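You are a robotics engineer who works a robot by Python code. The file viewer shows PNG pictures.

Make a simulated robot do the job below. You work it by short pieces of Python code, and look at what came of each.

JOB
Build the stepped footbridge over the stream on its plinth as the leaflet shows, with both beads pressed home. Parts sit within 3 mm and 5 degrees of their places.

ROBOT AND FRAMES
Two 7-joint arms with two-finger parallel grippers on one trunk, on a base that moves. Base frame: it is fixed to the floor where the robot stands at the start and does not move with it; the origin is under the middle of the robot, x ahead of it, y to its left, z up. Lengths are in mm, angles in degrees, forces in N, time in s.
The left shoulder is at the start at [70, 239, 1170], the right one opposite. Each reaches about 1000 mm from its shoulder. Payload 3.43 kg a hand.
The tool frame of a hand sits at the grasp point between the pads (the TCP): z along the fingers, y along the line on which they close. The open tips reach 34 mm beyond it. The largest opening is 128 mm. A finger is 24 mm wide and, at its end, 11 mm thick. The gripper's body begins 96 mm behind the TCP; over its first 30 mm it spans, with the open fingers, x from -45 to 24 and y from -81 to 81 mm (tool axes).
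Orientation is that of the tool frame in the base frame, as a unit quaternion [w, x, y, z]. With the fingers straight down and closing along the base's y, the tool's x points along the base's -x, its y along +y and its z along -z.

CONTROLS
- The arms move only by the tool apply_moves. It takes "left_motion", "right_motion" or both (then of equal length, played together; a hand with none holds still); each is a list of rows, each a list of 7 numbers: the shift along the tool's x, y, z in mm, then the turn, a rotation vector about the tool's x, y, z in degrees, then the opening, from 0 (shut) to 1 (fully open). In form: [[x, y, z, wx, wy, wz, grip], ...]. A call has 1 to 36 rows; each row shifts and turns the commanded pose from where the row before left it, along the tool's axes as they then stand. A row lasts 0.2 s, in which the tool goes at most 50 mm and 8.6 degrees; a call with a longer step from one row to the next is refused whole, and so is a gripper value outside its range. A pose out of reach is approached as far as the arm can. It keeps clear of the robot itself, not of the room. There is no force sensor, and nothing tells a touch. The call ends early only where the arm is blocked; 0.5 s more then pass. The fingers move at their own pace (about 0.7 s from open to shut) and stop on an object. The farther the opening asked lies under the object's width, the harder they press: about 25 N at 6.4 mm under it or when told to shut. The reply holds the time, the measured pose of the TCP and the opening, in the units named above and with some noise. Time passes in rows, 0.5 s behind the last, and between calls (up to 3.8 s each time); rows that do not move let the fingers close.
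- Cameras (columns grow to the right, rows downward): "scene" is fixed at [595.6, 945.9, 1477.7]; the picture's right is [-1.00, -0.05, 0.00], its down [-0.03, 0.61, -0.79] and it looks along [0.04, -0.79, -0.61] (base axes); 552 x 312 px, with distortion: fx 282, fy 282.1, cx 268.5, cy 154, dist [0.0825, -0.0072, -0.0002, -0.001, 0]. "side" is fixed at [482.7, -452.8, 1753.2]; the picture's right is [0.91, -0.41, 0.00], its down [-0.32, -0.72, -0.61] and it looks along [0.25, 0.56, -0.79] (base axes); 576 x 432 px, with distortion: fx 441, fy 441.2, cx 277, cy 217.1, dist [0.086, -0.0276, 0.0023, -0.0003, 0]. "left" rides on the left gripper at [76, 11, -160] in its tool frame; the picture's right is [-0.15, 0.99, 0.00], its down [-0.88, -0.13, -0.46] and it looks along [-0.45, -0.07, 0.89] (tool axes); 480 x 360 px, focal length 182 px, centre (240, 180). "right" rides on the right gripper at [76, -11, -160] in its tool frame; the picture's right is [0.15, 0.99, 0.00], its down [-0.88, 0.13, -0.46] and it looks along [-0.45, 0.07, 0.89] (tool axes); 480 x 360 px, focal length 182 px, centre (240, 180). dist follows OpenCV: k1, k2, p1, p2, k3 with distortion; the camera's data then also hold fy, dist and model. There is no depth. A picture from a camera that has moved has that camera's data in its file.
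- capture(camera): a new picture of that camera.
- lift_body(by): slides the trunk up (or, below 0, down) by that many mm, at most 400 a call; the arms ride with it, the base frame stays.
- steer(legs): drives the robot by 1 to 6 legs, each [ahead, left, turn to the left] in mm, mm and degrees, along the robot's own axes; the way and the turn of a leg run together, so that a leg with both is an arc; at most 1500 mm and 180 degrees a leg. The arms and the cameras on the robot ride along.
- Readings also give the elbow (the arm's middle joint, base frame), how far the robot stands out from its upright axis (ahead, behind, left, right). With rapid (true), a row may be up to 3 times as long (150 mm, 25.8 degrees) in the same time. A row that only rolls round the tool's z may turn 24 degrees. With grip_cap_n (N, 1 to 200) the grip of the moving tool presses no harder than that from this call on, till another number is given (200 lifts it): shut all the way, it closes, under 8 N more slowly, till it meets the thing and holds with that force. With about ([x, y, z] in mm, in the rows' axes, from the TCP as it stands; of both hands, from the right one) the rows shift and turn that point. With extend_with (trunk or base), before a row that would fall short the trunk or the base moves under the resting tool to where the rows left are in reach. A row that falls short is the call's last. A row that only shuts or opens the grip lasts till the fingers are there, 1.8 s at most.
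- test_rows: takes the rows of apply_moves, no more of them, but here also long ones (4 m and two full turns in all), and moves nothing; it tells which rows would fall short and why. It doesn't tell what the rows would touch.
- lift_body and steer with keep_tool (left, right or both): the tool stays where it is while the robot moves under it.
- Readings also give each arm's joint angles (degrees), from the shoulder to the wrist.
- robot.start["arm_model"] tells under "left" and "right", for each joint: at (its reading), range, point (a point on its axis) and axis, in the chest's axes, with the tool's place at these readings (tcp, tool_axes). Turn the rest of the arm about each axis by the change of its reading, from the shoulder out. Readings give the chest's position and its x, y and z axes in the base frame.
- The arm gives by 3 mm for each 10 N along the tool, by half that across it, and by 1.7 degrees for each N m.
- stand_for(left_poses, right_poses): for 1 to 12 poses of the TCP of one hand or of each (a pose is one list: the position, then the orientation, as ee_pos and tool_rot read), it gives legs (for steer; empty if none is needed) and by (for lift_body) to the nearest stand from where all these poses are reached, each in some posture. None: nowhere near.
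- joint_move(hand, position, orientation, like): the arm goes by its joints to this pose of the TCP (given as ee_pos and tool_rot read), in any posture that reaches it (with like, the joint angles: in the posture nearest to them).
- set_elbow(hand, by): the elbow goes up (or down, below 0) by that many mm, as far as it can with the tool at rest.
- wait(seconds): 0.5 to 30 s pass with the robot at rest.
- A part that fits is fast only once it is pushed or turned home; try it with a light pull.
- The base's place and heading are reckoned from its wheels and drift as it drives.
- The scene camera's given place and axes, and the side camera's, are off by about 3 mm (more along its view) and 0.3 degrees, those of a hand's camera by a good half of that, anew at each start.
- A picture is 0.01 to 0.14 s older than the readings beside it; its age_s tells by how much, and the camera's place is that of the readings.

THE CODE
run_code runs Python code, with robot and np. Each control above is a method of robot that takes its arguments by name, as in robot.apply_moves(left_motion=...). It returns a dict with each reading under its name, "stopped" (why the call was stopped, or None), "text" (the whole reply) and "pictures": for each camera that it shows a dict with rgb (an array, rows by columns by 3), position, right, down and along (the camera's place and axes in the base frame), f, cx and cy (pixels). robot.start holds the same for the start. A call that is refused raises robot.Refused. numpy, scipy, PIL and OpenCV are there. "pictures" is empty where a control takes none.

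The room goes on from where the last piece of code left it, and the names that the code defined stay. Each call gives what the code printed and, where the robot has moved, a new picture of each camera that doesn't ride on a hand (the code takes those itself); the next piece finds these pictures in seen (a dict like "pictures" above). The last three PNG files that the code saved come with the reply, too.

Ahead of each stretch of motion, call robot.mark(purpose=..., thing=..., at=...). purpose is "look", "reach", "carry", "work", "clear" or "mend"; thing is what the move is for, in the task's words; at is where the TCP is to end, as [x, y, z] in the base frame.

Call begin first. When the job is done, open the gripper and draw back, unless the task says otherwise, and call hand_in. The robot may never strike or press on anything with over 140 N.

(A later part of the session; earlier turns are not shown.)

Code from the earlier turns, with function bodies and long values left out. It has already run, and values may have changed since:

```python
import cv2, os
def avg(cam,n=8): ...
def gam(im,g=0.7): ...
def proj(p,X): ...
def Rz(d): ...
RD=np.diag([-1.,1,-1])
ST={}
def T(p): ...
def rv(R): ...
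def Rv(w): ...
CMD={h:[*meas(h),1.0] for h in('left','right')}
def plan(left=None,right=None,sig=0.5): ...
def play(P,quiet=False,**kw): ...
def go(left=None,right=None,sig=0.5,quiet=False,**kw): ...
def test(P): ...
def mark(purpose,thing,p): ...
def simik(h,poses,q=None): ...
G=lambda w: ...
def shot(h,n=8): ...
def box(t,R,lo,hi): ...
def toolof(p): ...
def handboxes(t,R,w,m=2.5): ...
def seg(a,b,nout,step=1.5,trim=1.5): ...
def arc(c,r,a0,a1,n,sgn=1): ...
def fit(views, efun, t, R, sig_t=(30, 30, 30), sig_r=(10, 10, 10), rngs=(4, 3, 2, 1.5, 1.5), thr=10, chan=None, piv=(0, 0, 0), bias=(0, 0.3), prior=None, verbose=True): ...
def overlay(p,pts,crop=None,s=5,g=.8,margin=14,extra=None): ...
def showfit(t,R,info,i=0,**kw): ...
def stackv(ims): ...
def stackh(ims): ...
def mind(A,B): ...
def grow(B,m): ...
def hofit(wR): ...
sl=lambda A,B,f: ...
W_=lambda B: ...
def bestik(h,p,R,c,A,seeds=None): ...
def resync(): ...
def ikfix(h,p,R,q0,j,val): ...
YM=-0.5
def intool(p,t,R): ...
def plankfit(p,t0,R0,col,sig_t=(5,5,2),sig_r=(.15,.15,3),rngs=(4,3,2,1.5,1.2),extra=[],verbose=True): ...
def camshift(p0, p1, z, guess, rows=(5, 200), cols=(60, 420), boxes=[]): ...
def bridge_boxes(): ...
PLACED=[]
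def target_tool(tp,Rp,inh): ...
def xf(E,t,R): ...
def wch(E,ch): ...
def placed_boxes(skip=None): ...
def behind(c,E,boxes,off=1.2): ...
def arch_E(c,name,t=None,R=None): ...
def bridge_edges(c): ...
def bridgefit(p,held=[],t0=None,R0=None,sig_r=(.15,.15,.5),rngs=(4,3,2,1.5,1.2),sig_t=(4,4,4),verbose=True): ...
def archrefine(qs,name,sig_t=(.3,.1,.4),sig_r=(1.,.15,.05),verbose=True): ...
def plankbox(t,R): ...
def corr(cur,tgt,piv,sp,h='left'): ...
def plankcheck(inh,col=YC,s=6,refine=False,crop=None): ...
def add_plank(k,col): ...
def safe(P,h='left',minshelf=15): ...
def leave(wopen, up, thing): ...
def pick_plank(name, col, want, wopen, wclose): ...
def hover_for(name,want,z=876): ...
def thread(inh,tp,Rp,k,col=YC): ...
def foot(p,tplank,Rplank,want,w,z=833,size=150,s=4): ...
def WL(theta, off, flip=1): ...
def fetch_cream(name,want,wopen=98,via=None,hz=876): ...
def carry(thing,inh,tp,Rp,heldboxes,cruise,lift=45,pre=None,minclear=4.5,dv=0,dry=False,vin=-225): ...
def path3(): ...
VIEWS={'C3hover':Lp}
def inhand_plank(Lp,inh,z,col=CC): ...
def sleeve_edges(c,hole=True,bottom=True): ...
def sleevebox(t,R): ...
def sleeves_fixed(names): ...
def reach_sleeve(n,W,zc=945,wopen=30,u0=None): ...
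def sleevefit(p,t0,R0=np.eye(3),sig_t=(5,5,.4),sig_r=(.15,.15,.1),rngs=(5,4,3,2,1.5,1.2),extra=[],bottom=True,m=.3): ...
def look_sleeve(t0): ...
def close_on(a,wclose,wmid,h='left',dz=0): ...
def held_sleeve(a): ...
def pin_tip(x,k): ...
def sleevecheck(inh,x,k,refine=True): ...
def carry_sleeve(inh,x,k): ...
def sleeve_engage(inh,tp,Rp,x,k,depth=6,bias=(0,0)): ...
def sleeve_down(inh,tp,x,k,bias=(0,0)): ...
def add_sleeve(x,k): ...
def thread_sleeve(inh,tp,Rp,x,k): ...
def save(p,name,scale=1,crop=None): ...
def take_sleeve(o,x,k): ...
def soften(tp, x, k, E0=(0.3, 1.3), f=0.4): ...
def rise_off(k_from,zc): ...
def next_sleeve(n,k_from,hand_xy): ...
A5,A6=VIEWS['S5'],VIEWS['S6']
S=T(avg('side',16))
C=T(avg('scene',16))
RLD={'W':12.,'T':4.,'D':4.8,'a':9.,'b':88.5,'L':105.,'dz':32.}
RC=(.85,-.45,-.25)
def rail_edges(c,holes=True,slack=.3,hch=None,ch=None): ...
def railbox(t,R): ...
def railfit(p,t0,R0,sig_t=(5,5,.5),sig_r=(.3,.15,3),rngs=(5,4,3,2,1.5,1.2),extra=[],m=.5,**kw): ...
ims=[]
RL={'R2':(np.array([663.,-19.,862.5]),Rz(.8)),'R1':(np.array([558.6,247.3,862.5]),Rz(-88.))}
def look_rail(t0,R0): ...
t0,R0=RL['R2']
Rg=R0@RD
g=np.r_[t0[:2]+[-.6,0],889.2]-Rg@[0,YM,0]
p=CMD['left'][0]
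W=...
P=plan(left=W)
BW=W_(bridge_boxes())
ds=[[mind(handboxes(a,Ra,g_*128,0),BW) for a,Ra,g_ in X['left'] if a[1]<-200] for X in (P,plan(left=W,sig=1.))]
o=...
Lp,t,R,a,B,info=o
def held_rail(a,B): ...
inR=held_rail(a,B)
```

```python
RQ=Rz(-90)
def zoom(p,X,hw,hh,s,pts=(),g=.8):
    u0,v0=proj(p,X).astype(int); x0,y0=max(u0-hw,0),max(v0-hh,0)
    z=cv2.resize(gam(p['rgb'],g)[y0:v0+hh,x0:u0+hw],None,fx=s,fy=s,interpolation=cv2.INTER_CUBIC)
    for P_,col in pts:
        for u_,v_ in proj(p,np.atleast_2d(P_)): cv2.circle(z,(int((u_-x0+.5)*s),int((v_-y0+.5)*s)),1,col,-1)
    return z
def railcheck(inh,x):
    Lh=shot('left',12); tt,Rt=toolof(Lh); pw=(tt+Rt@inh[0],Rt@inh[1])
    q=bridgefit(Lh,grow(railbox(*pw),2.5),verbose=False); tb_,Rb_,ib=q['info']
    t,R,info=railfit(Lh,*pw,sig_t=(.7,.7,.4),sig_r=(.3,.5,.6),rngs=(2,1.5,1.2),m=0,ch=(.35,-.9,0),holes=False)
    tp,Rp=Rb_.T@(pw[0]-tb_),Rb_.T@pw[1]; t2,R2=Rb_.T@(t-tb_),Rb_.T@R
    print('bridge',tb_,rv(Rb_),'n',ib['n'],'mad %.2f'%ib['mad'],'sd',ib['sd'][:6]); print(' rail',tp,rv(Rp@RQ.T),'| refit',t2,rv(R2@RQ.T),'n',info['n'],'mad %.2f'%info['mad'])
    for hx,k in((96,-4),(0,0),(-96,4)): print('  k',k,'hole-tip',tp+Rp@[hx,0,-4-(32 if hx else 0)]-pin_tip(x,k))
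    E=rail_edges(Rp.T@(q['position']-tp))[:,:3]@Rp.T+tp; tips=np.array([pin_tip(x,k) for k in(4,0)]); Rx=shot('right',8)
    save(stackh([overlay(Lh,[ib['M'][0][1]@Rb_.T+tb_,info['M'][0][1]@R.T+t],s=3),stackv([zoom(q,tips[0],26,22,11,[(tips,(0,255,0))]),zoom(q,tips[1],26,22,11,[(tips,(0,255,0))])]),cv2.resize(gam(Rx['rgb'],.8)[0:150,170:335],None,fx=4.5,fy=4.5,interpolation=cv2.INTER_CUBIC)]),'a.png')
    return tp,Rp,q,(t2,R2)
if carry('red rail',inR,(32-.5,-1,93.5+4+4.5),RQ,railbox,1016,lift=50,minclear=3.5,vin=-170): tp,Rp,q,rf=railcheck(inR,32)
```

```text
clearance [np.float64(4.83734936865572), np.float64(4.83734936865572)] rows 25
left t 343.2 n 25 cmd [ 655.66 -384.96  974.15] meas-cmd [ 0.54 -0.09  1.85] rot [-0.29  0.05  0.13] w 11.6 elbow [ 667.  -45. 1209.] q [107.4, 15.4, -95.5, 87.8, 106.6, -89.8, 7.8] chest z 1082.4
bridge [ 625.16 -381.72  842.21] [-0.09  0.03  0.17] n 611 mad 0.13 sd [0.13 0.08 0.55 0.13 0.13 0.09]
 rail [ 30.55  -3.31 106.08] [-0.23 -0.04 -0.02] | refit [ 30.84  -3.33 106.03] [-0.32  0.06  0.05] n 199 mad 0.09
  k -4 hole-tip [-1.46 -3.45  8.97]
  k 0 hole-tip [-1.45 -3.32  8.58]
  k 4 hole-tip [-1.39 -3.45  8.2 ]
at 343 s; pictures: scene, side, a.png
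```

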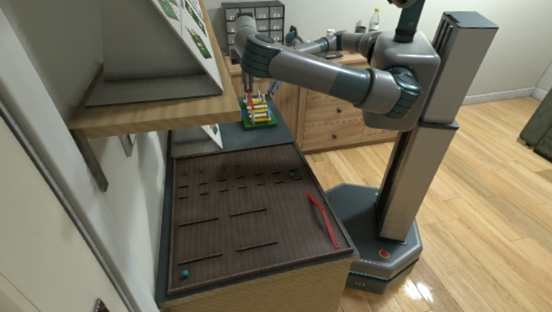

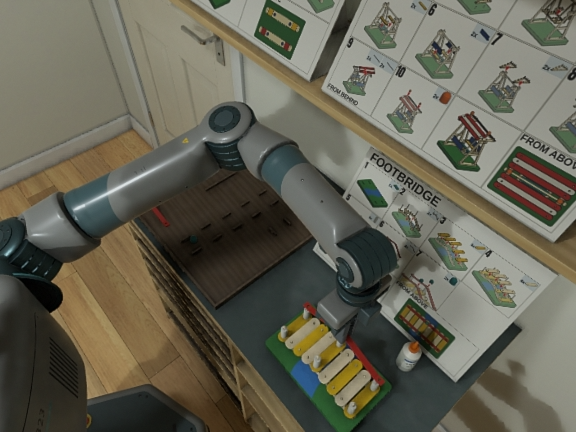

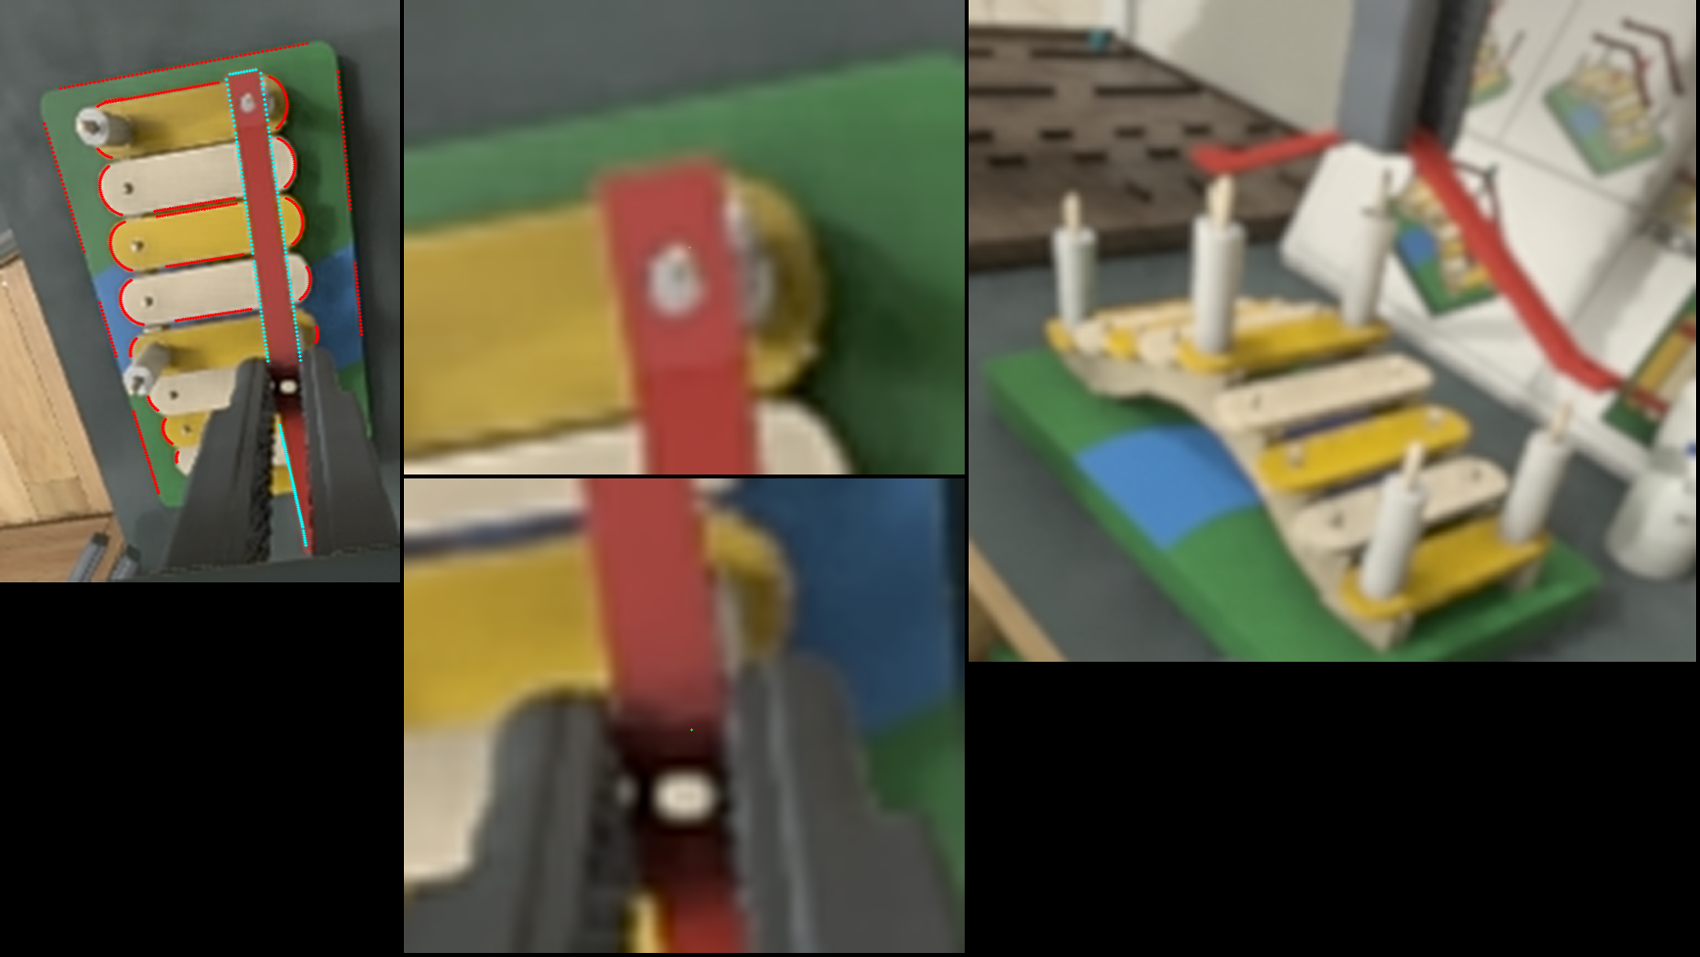

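```python
def rail_to(inh,tp,Rp,x,zs,speeds,xy=None,rot=True):
    xy=np.array([x,0.]) if xy is None else xy
    cur=(tp,Rp if rot else RQ)
    go(left=[corr(cur,(np.r_[xy,z],RQ),inh[0],sp) for z,sp in zip(zs,speeds)],sig=.25,quiet=True)
    return railcheck(inh,x)
tp,Rp,q,rf=rail_to(inR,(tp+rf[0])/2,Rp,32,[102,99.7],[3,2.5])
```

```text
bridge [ 623.2  -382.39  842.41] [-0.06  0.06  0.11] n 586 mad 0.14 sd [0.14 0.09 0.52 0.13 0.13 0.1 ]
 rail [32.2   0.52 98.79] [ 0.39 -0.01  0.03] | refit [32.49  0.42 98.73] [0.29 0.07 0.09] n 193 mad 0.11
  k -4 hole-tip [0.27 0.76 0.64]
  k 0 hole-tip [0.2  0.55 1.29]
  k 4 hole-tip [0.15 0.76 1.94]
at 344 s; pictures: scene, side, a.png
```

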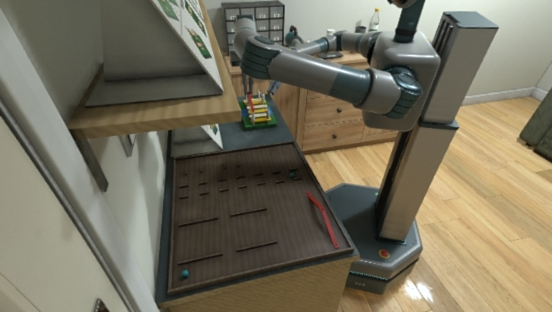

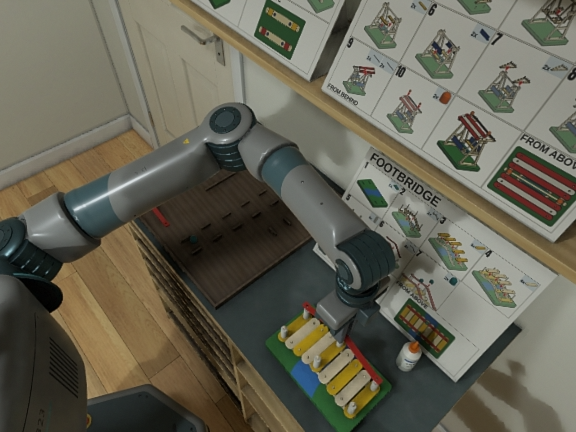

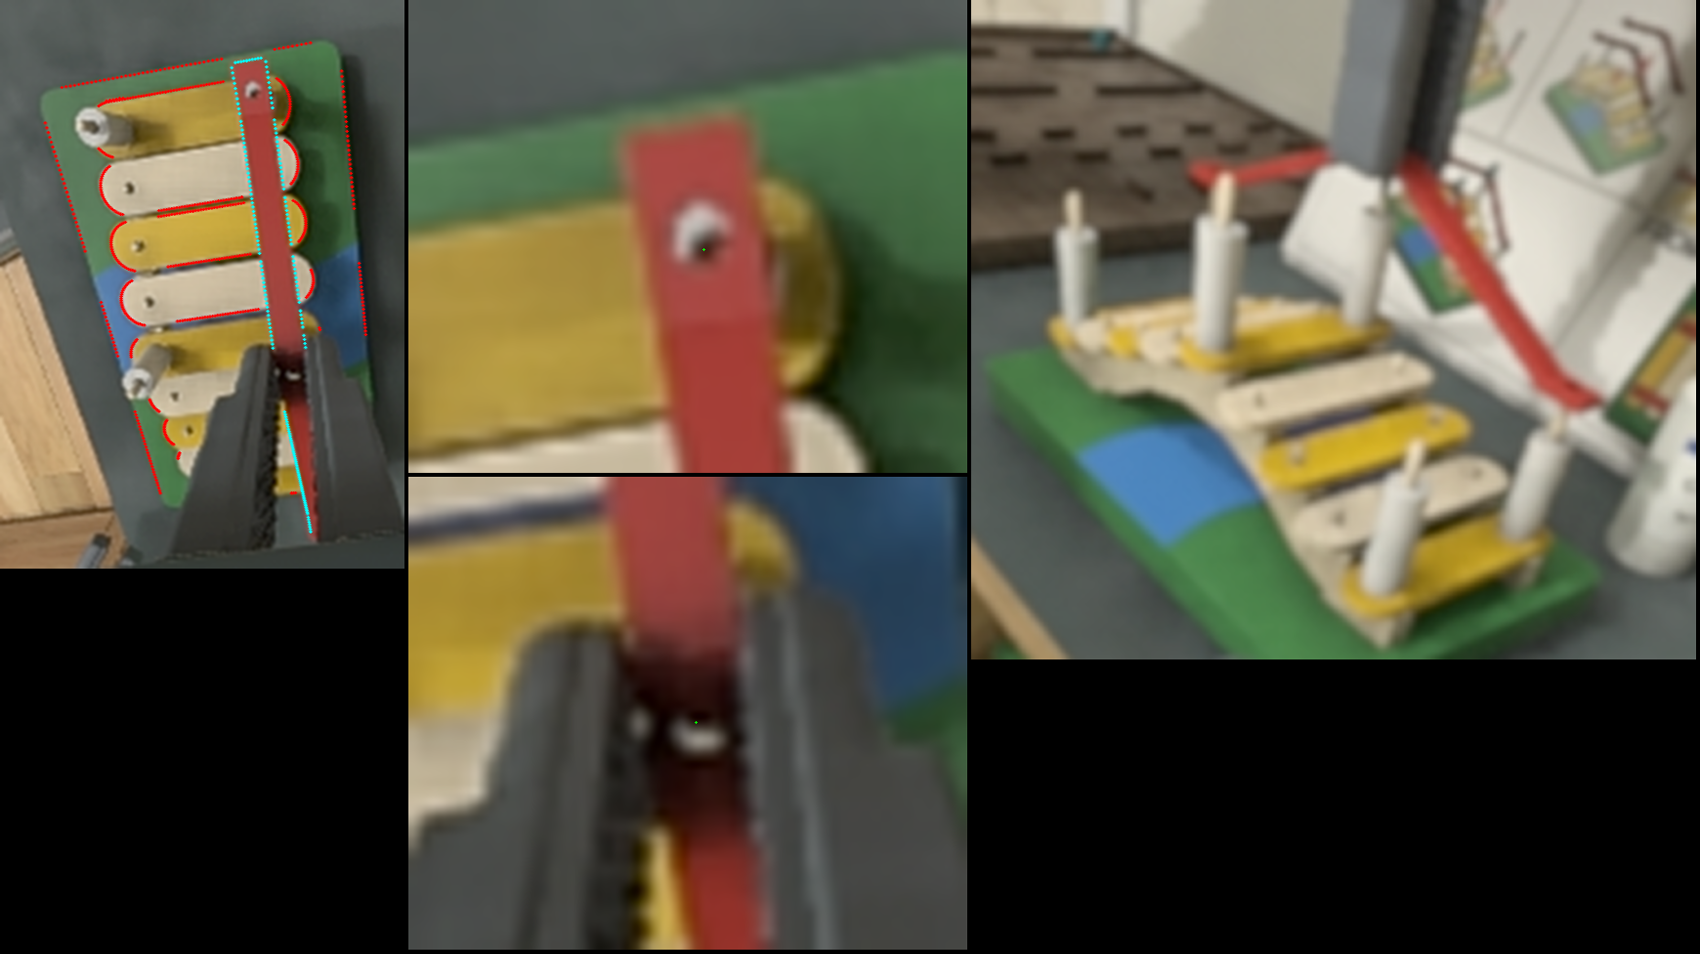

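```python
Rq=sl(RQ,Rp,.6)
tp,Rp,q,rf=rail_to(inR,(tp+rf[0])/2,Rq,32,[97.3,92.5],[1.5,2])
if rf[0][2]<93.8 and np.abs(rv(rf[1]@RQ.T)).max()<.9:
    tp,Rp,q,rf=rail_to(inR,(tp+rf[0])/2,Rp,32,[87.4],[2.2],xy=np.array([32,0])*.5+(tp+rf[0])[:2]/4,rot=False)
```

```text
bridge [ 623.61 -381.32  841.97] [-0.05  0.05  0.07] n 562 mad 0.14 sd [0.14 0.08 0.57 0.13 0.13 0.1 ]
 rail [32.41  0.47 92.44] [-0.01  0.1   0.09] | refit [32.68  0.42 92.38] [-0.09  0.19  0.12] n 195 mad 0.10
  k -4 hole-tip [ 0.5   0.47 -5.05]
  k 0 hole-tip [ 0.4   0.47 -5.06]
  k 4 hole-tip [ 0.19  0.47 -5.08]
bridge [ 623.97 -380.76  842.11] [-0.02  0.04  0.14] n 565 mad 0.14 sd [0.14 0.08 0.56 0.13 0.13 0.1 ]
 rail [31.94  0.59 87.63] [0.01 0.13 0.03] | refit [32.21  0.53 87.58] [-0.07  0.19  0.05] n 195 mad 0.10
  k -4 hole-tip [-0.09  0.6  -9.88]
  k 0 hole-tip [-0.07  0.59 -9.87]
  k 4 hole-tip [-0.19  0.6  -9.85]
at 347 s; pictures: scene, side, a.png
```

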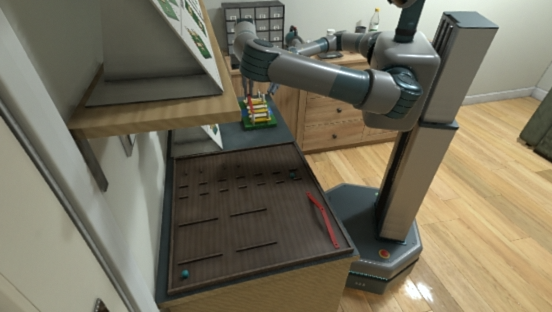

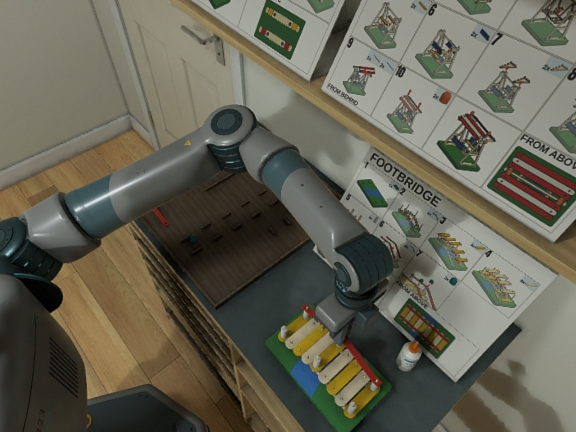

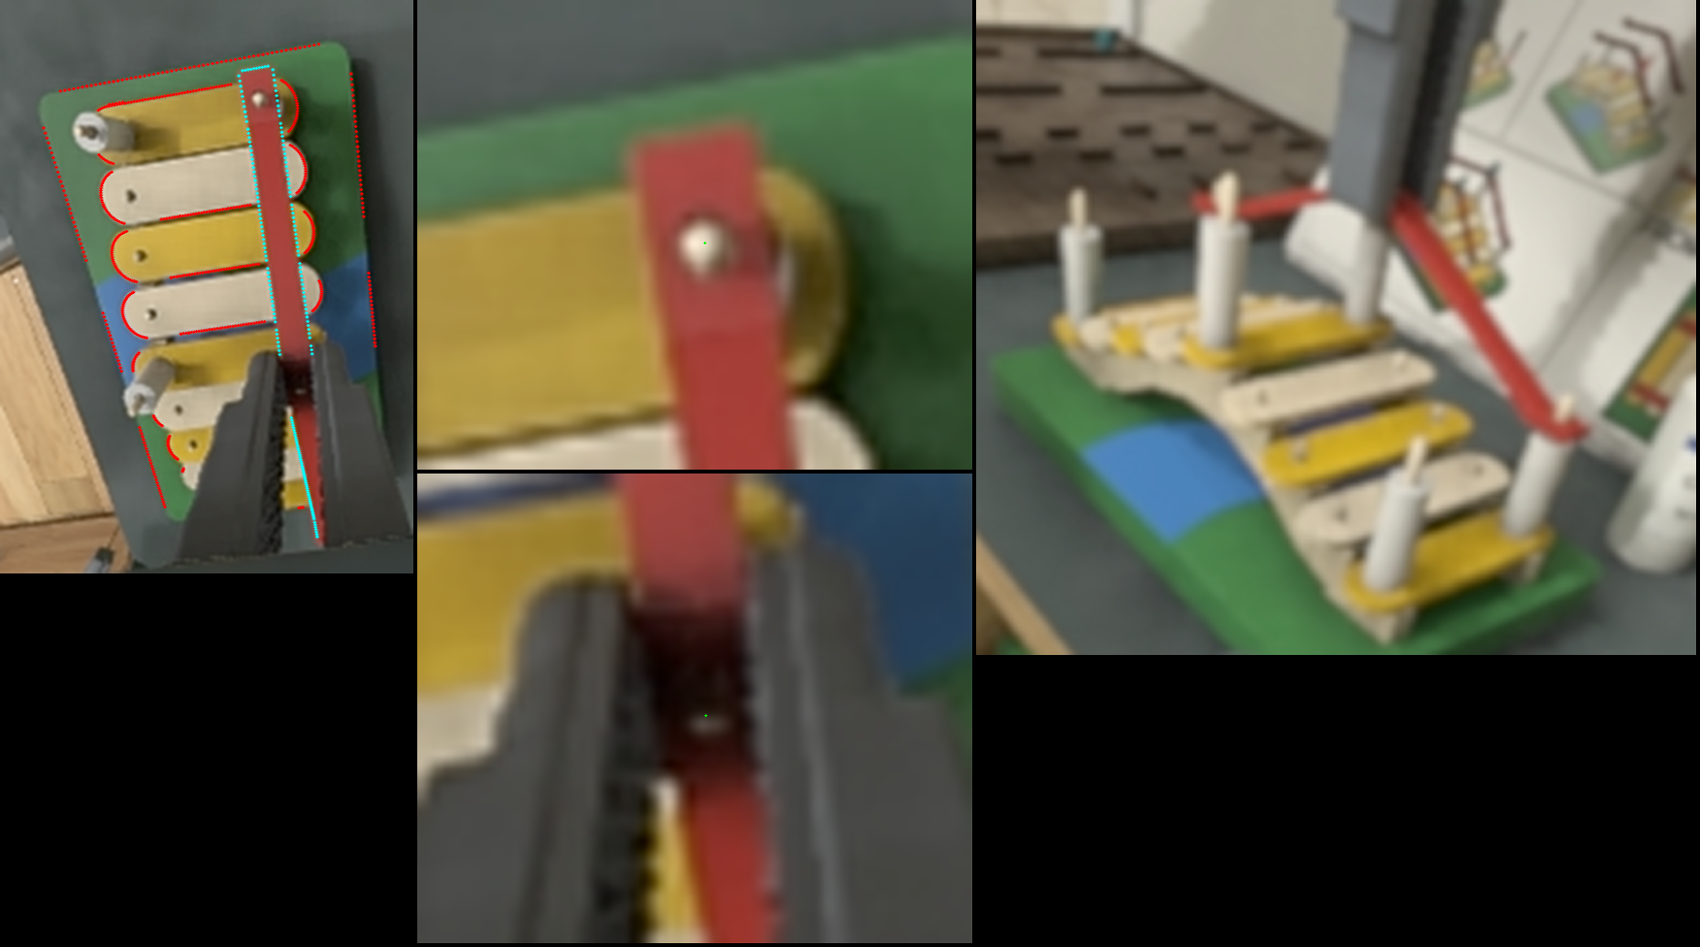

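```python
def add_rail(x):
    t=np.array([x,0,85.8]); PLACED.append(dict(name='rail%d'%x,t=t,R=RQ,boxes=railbox(t,RQ),edges=None,col=RC))
def rail_seat(x):
    Lh=shot('left',12); q=bridgefit(Lh,[],verbose=False)
    t,R,info=fit([(q,q['occ'])],lambda c:rail_edges(c,False,ch=(.35,-.9,0)),np.array([x,0,86.5]),RQ,sig_t=(.4,.3,2),sig_r=(.5,.3,.3),rngs=(2,1.5,1.2),bias=(.05,.1),verbose=False)
    print('rail',t,rv(R@RQ.T),info['n'],'mad %.2f'%info['mad'],info['sd'][:6]); Rx=shot('right',10)
    save(stackh([showfit(t,R,info,s=4,margin=30),cv2.resize(gam(Rx['rgb'],.8)[0:150,170:335],None,fx=6,fy=6,interpolation=cv2.INTER_CUBIC)]),'a.png'); return q
p=CMD['left'][0]; mark('clear','red rail',p+[0,0,26]); go(left=[(p+[0,0,.6],None,G(28),3)],sig=.1,quiet=True)
add_rail(32); q=rail_seat(32)
C=T(avg('scene',12)); t,R,info=railfit(C,np.array([562,245.5,862.5]),Rz(91.8),rngs=(3,2,1.5),holes=False,slack=10); print(t,rv(R),info['n'],info['mad'])
```

```text
rail [32.24  0.3  84.38] [ 0.13 -0.02 -0.03] 266 mad 0.10 [0.3  0.14 1.56 0.3  0.27 0.08]
[560.83 244.84 862.5 ] [ 0.01  0.02 91.94] 295 0.0805995899618138
at 348 s; pictures: scene, side, a.png
```

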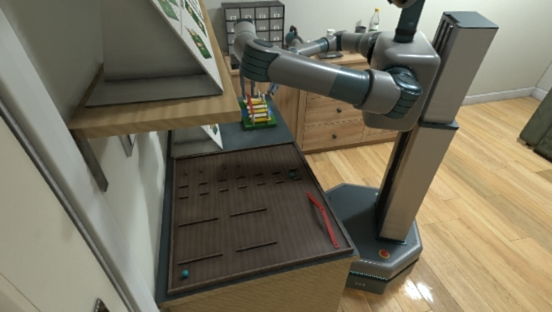

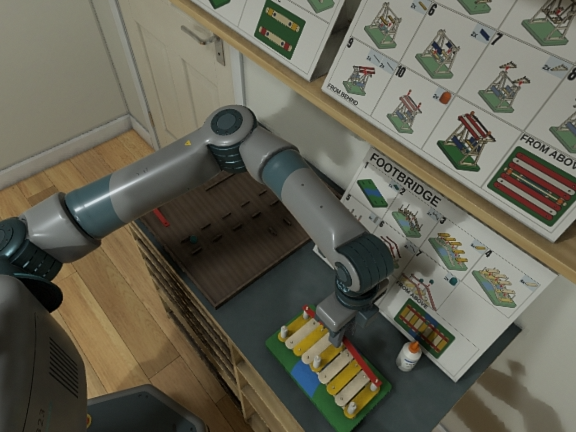

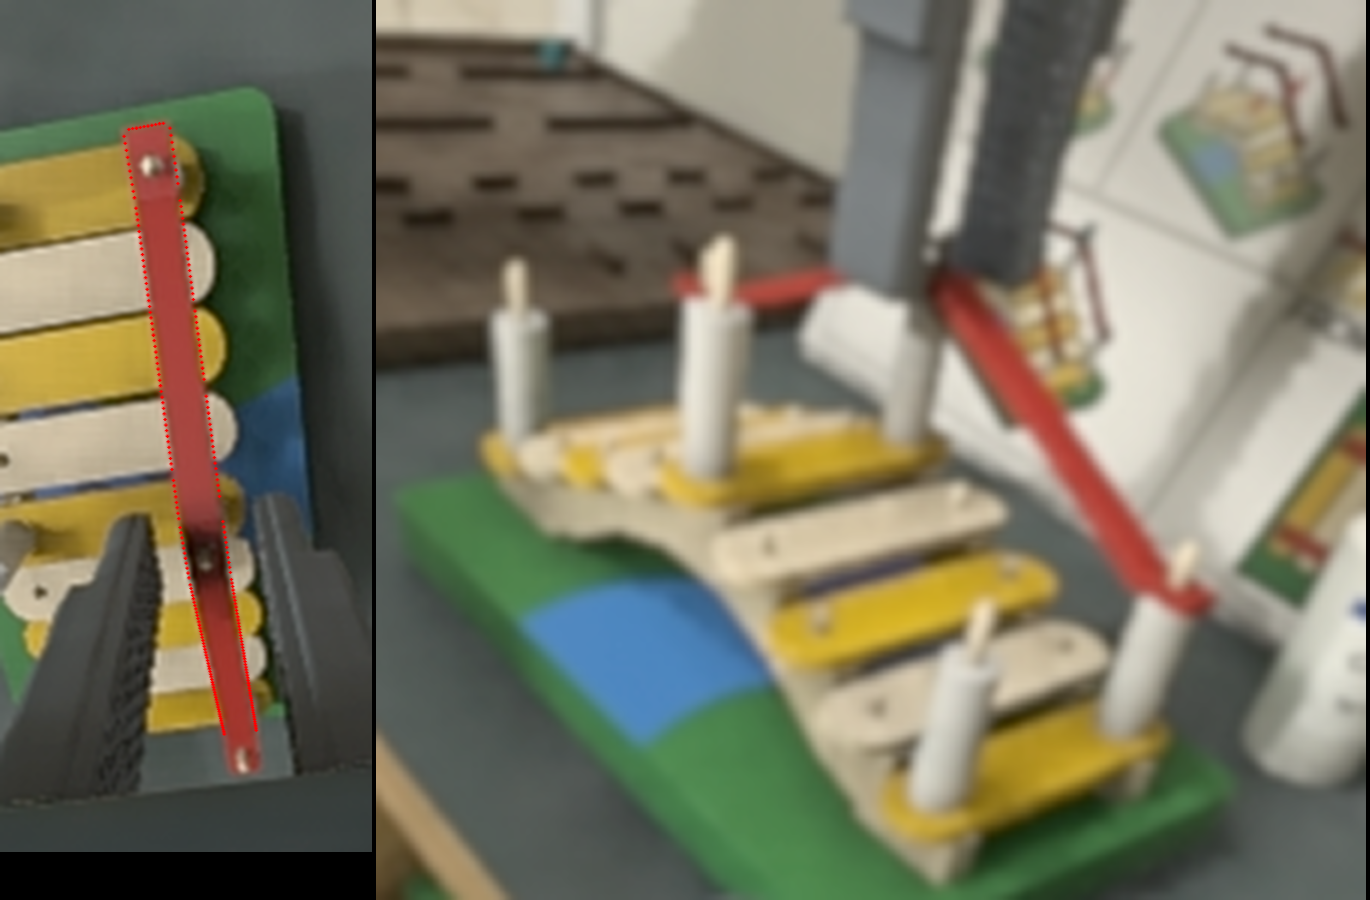

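```python
t0,R0=RL['R1']; Rg=R0@RD; g=np.r_[t0[:2],889.2]-Rg@[0,YM,0]
p=CMD['left'][0]
W=[(p+[0,0,6],None,None,10),(p+[0,0,20],None,None,18),(p+[0,30,27],None,None,30),((p[0],-255,980),None,None),((635,40,955),None,None),(g+[10,-25,46],Rg,G(30)),(g+[0,0,24],None,None,22),(g+[0,0,7],None,None,12),(g,None,None,6)]
P=plan(left=W); BW=W_(bridge_boxes())
ds=[[mind(handboxes(a,Ra,g_*128,0),BW) for a,Ra,g_ in X['left'] if a[1]<-200] for X in (P,plan(left=W,sig=1.))]; print(np.round(ds[0],1),np.round(ds[1],1))
print(np.round([mind(handboxes(a,Ra,g_*128,0),railbox(t0,R0)) for a,Ra,g_ in plan(left=W,sig=1.)['left'][-9:]],1))
o_=simik('left',P['left']); print(np.array([x[0] for x in o_])[::3].round()); print(o_[-1][0].round(),o_[-1][1].round()); print(test(P))
```

```text
[ 6.6  8.9 14.6 30.2 43.9 48.1 73.3] [ 6.6  6.8  8.7 14.4 28.7 42.9 46.9 72. ]
[68.1 49.4 31.9 20.8 11.5  8.4  8.5  8.6  8.5]
[[ 106.   16.  -96.   89.  105.  -89.    8.]
 [ 108.   22.  -95.   96.  107.  -90.    9.]
 [ 110.   39.  -95.  113.  107.  -91.    9.]
 [ 111.   57.  -96.  125.  106.  -93.    4.]
 [ 113.   76.  -96.  132.  105.  -98.   -7.]
 [ 116.   96.  -94.  137.  104. -106.  -20.]
 [ 116.  111.  -94.  137.   99. -111.  -34.]
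 [ 115.  114.  -98.  137.   95. -108.  -37.]]
[ 115.  114.  -98.  137.   95. -108.  -37.] [[ 235.  -13. 1083.]
 [ 268.   56. 1084.]
 [ 278.  182. 1062.]
 [ 332.  476. 1021.]
 [ 422.  417. 1056.]
 [ 559.  247. 1125.]
 [ 559.  247. 1070.]]
every row is in reach
at 348 s; pictures: scene, side
```

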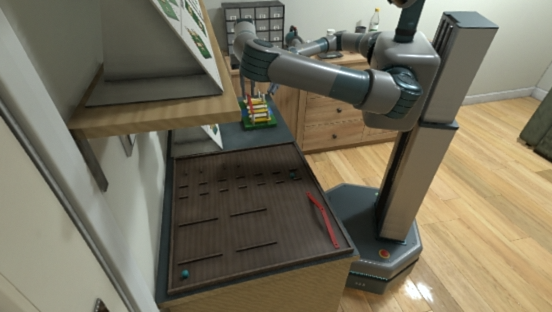

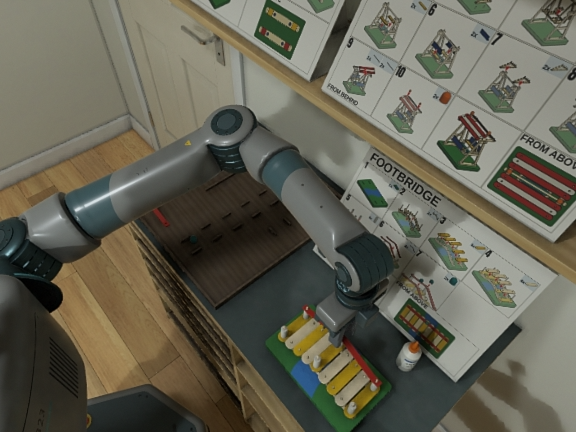

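```python
W=[(p+[0,0,6],None,None,10),(p+[0,0,20],None,None,18),(p+[0,30,27],None,None,30),((p[0],-255,972),None,None),((640,-60,930),None,None),((618,90,916),None,None),(g+[8,-26,27],Rg,G(30)),(g+[0,0,22],None,None,20),(g+[0,0,7],None,None,11),(g,None,None,6)]
P=plan(left=W)
ds=[[mind(handboxes(a,Ra,g_*128,0),BW) for a,Ra,g_ in X['left'] if a[1]<-200] for X in (P,plan(left=W,sig=1.))]; print(np.round(ds[0],1),np.round(ds[1],1))
dr=[mind(handboxes(a,Ra,g_*128,0),railbox(t0,R0)) for a,Ra,g_ in plan(left=W,sig=1.)['left'][-12:]]; print(np.round(dr,1))
print(np.array([x[0] for x in simik('left',P['left'])])[:,5].min())
if min(ds[0])>4 and min(dr)>6 and safe(P):
    mark('reach','red rail',g); play(P); o=look_rail(t0,R0)
```

```text
[ 6.6  8.8 14.3 28.3 38.8 39.7 62.7] [ 6.6  6.8  8.6 13.9 26.5 37.9 38.4 61.3]
[120.2  84.6  57.9  47.1  32.9  20.   14.6  10.2   8.4   8.5   8.6   8.5]
-109.32736299856398
left t 354.0 n 23 cmd [559.1  247.32 889.2 ] meas-cmd [ 1.39 -0.19  0.3 ] rot [-0.07  0.09 -0.  ] w 29.4 elbow [ 329.  486. 1060.] q [100.6, 113.0, -87.9, 137.5, 96.0, -100.9, -36.9] chest z 1082.0
rail [559.87 248.6  862.74] [ -0.09   0.06 -88.13] in tool [ 2.   -0.3  28.52] [ 0.03  0.25 -0.05] n 300 mad 0.07
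at 354 s; pictures: scene, side, a.png
```

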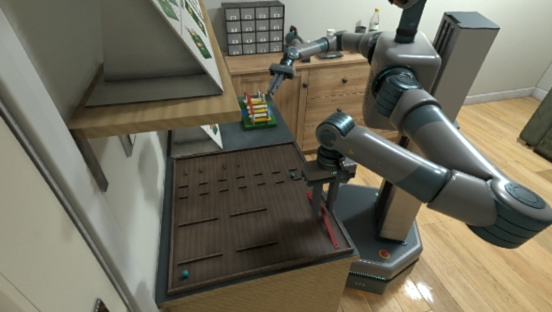

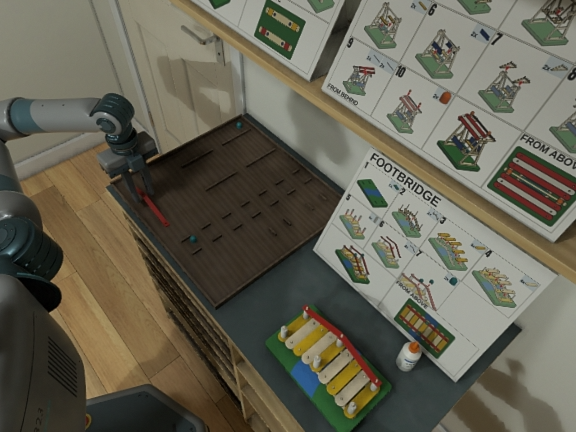

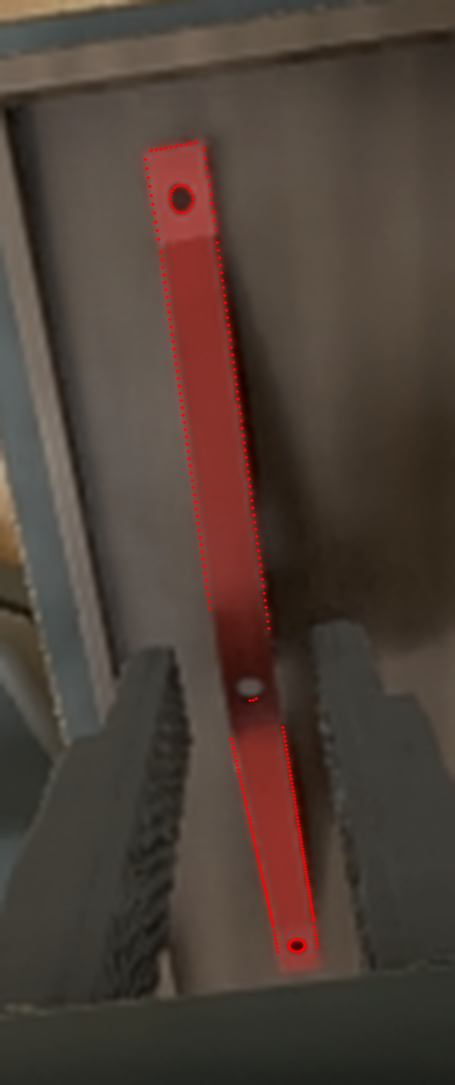

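```python
Lp,t,R,a,B,info=o
close_on(a,6.5,22); inR=held_rail(a,B)
if 10.5<ST['left_width']<12.6 and abs(inR[0][1]-YM)<.6:
    pre=[((596,130,936),None,None),((610,20,965),None,None)]
    if carry('red rail',inR,(-32+.6,1.8,93.5+4+3.5),RQ,railbox,1016,lift=30,pre=pre,minclear=3.4,vin=-175): tp,Rp,q,rf=railcheck(inR,-32)
```

```text
closed t 355.3 w 11.8
held [ 1.95 -0.41 28.5 ] [0.04 0.26 0.03] n 215 mad 0.06 sd [0.27 0.16 0.5  0.27 0.29 0.11]
clearance [np.float64(3.952189539489851), np.float64(3.952189539489851)] rows 23
left t 360.8 n 23 cmd [ 592.59 -383.31  973.01] meas-cmd [-0.43 -0.21  1.59] rot [-0.2   0.27  0.01] w 11.8 elbow [ 675.  -55. 1171.] q [101.8, 14.6, -85.2, 97.0, 102.3, -95.6, 19.8] chest z 1079.9
bridge [ 622.58 -380.59  843.52] [ 0.01 -0.    0.12] n 347 mad 0.11 sd [0.19 0.08 0.78 0.14 0.15 0.17]
 rail [-30.86  -0.05 103.68] [-0.22  0.44 -0.12] | refit [-30.61   0.01 103.62] [-0.23  0.34 -0.04] n 192 mad 0.11
  k -4 hole-tip [ 0.66 -0.19  6.55]
  k 0 hole-tip [ 1.11 -0.07  6.18]
  k 4 hole-tip [ 1.07 -0.19  5.82]
at 361 s; pictures: scene, side, a.png
```

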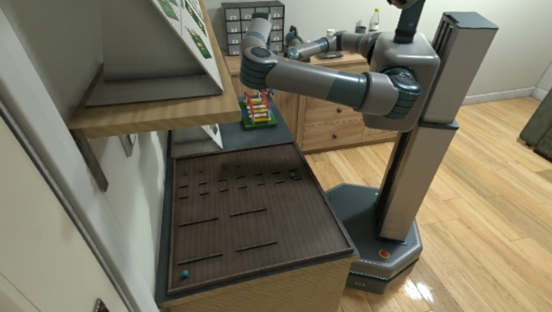

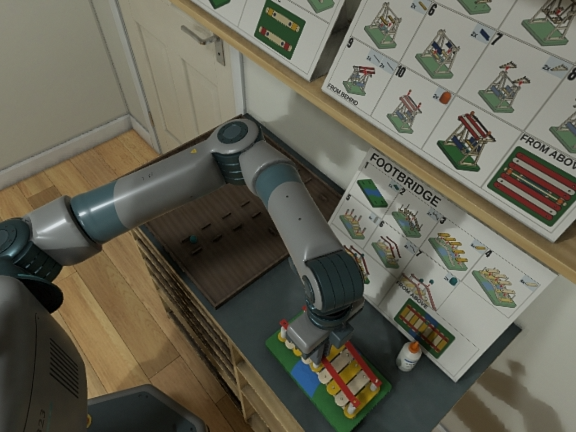

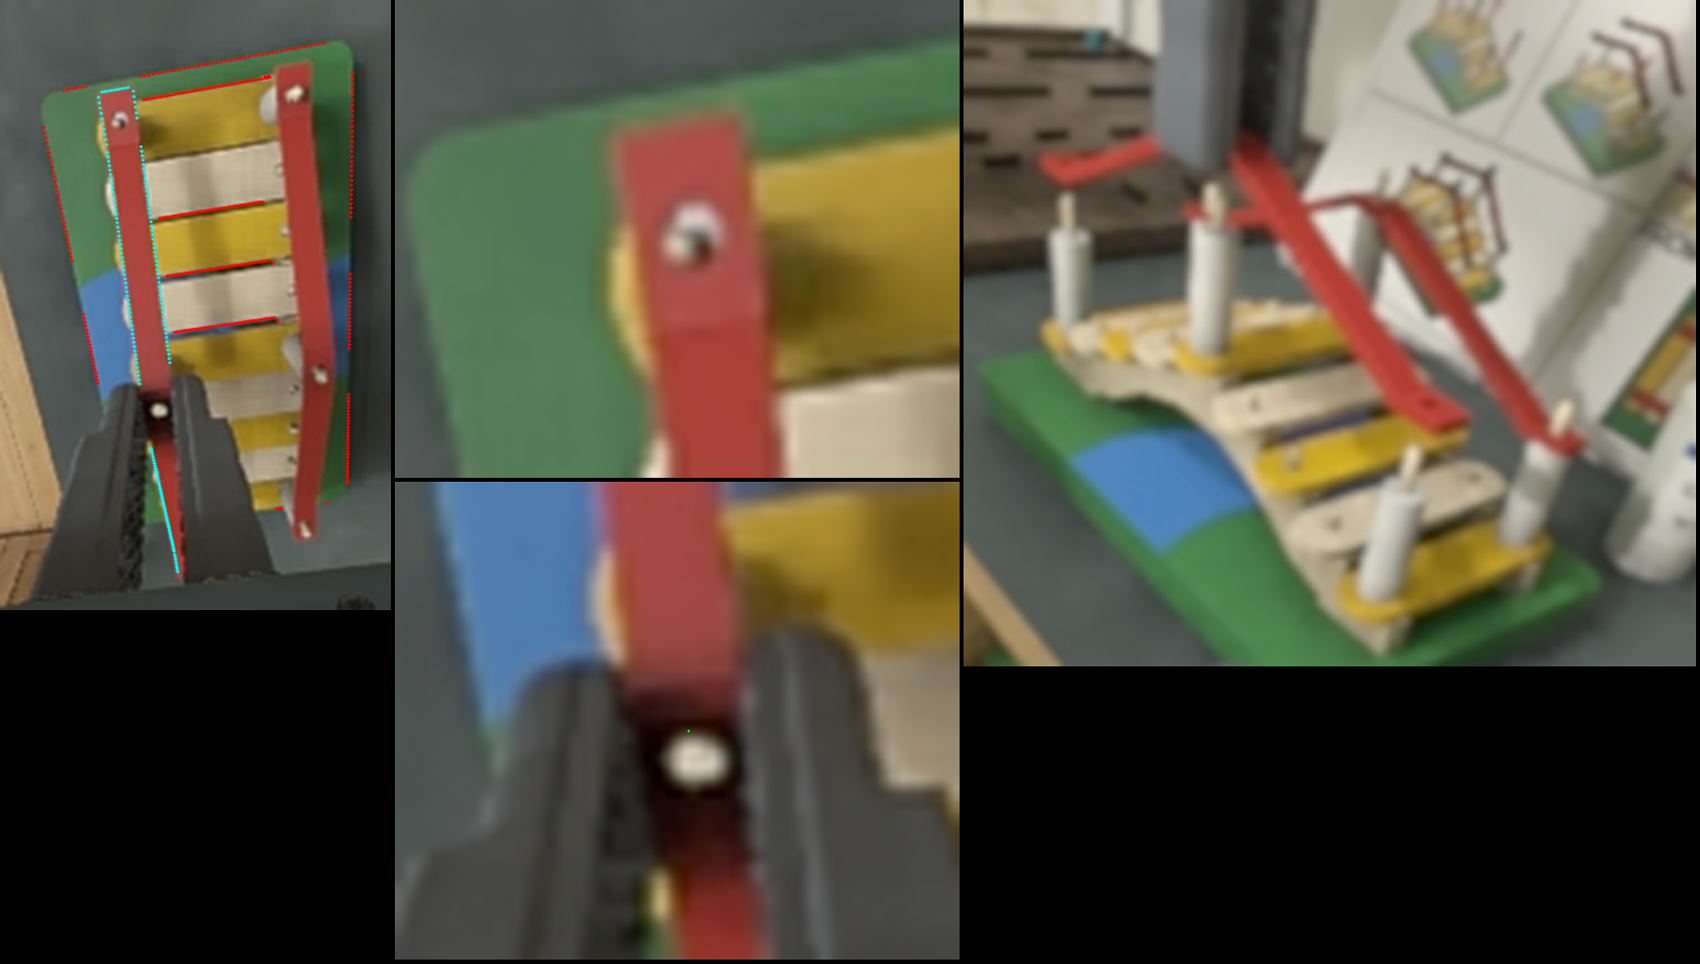

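```python
Rq=sl(RQ,Rp,.5)
tp,Rp,q,rf=rail_to(inR,(tp+rf[0])/2+[-.15,.2,0],Rq,-32,[100.5,97.3,92.5],[2.5,1.8,2])
if rf[0][2]<93.8 and np.abs(rv(rf[1]@RQ.T)).max()<.9:
    tp,Rp,q,rf=rail_to(inR,(tp+rf[0])/2,Rp,-32,[87.4],[2.2],xy=np.array([-32,0])*.5+(tp+rf[0])[:2]/4,rot=False)
```

```text
bridge [ 624.61 -380.97  842.49] [ 0.03 -0.    0.11] n 363 mad 0.10 sd [0.19 0.07 0.7  0.13 0.15 0.15]
 rail [-32.89   0.37  93.52] [-0.19 -0.13 -0.01] | refit [-32.62   0.57  93.47] [-0.15 -0.25  0.04] n 196 mad 0.12
  k -4 hole-tip [-0.82  0.25 -3.65]
  k 0 hole-tip [-0.88  0.35 -3.98]
  k 4 hole-tip [-0.79  0.24 -4.3 ]
bridge [ 623.23 -382.33  843.11] [0.03 0.03 0.19] n 385 mad 0.10 sd [0.17 0.07 0.72 0.13 0.14 0.13]
 rail [-32.27   0.57  87.81] [-0.27 -0.03 -0.1 ] | refit [-32.03   0.76  87.76] [-0.22 -0.17 -0.05] n 198 mad 0.11
  k -4 hole-tip [-0.42  0.4  -9.24]
  k 0 hole-tip [-0.27  0.55 -9.69]
  k 4 hole-tip [ -0.09   0.4  -10.13]
at 364 s; pictures: scene, side, a.png
```

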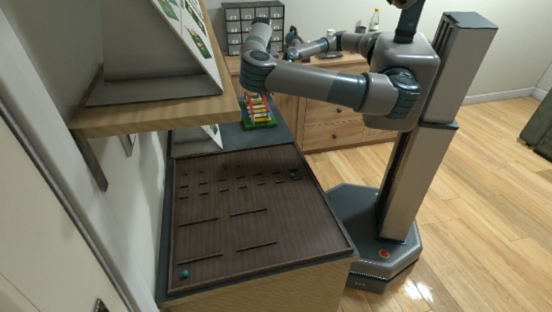

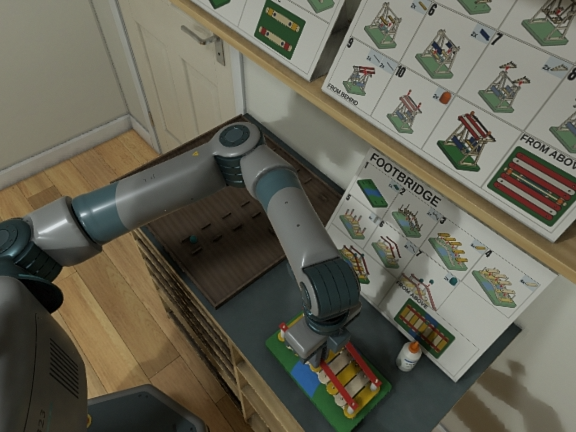

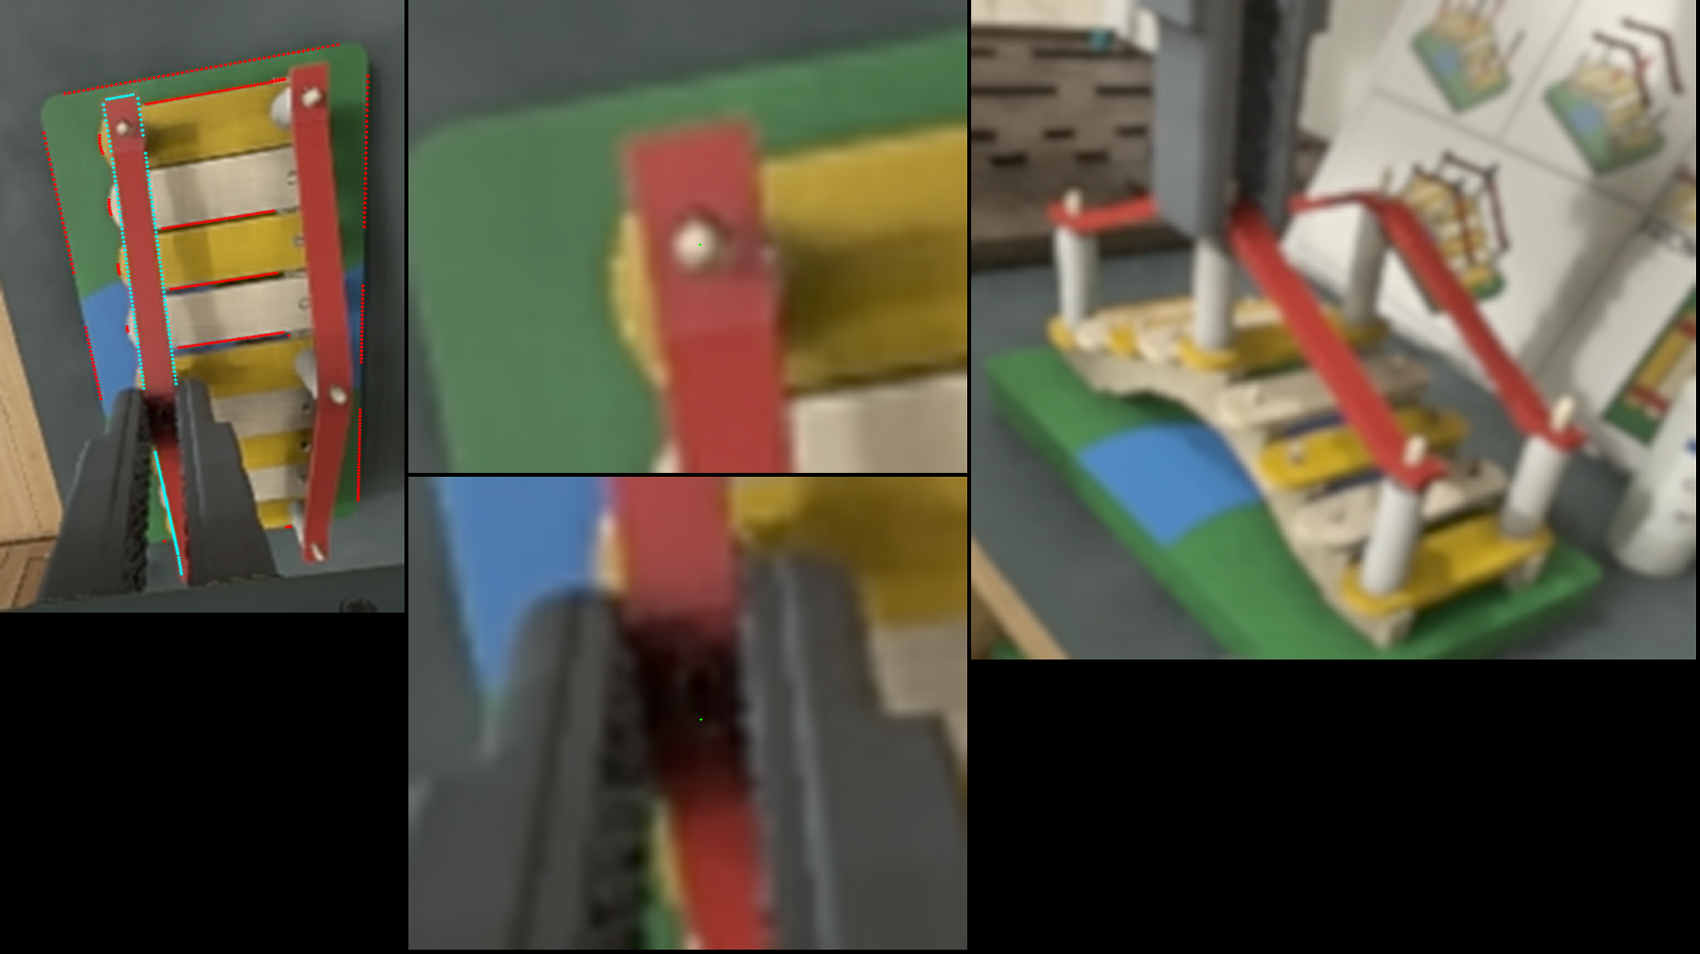

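```python
p=CMD['left'][0]; mark('clear','red rail',p+[0,0,26]); go(left=[(p+[0,0,.6],None,G(28),3)],sig=.1,quiet=True)
add_rail(-32); q=rail_seat(-32)
S=T(avg('side',20)); C=T(avg('scene',20)); Rx=shot('right',16)
B1=np.array([943,335,834.]); B2=np.array([587,58,834.])
row=[zoom(VIEWS['C3hover'],B1,16,16,12),zoom(VIEWS['C3grip'],B1,16,16,12),zoom(VIEWS['R2'],B2,22,22,9),zoom(Rx,B1,10,10,19)]
row2=[zoom(C,B1,10,10,19),zoom(C,B2,10,10,19,g=.6),zoom(S,B1,10,10,19),zoom(S,B2,10,10,19)]
save(stackv([stackh(row),stackh(row2)]),'b.png')
save(stackh([cv2.resize(gam(S['rgb'],.8)[235:335,365:475],None,fx=7,fy=7,interpolation=cv2.INTER_CUBIC),cv2.resize(gam(Rx['rgb'],.8)[0:130,280:420],None,fx=6,fy=6,interpolation=cv2.INTER_CUBIC)]),'c.png')
```

```text
rail [-32.09  -0.03  84.19] [-0.   -0.05 -0.04] 271 mad 0.12 [0.29 0.13 1.58 0.3  0.27 0.08]
at 364 s; pictures: scene, side, a.png, b.png, c.png
```

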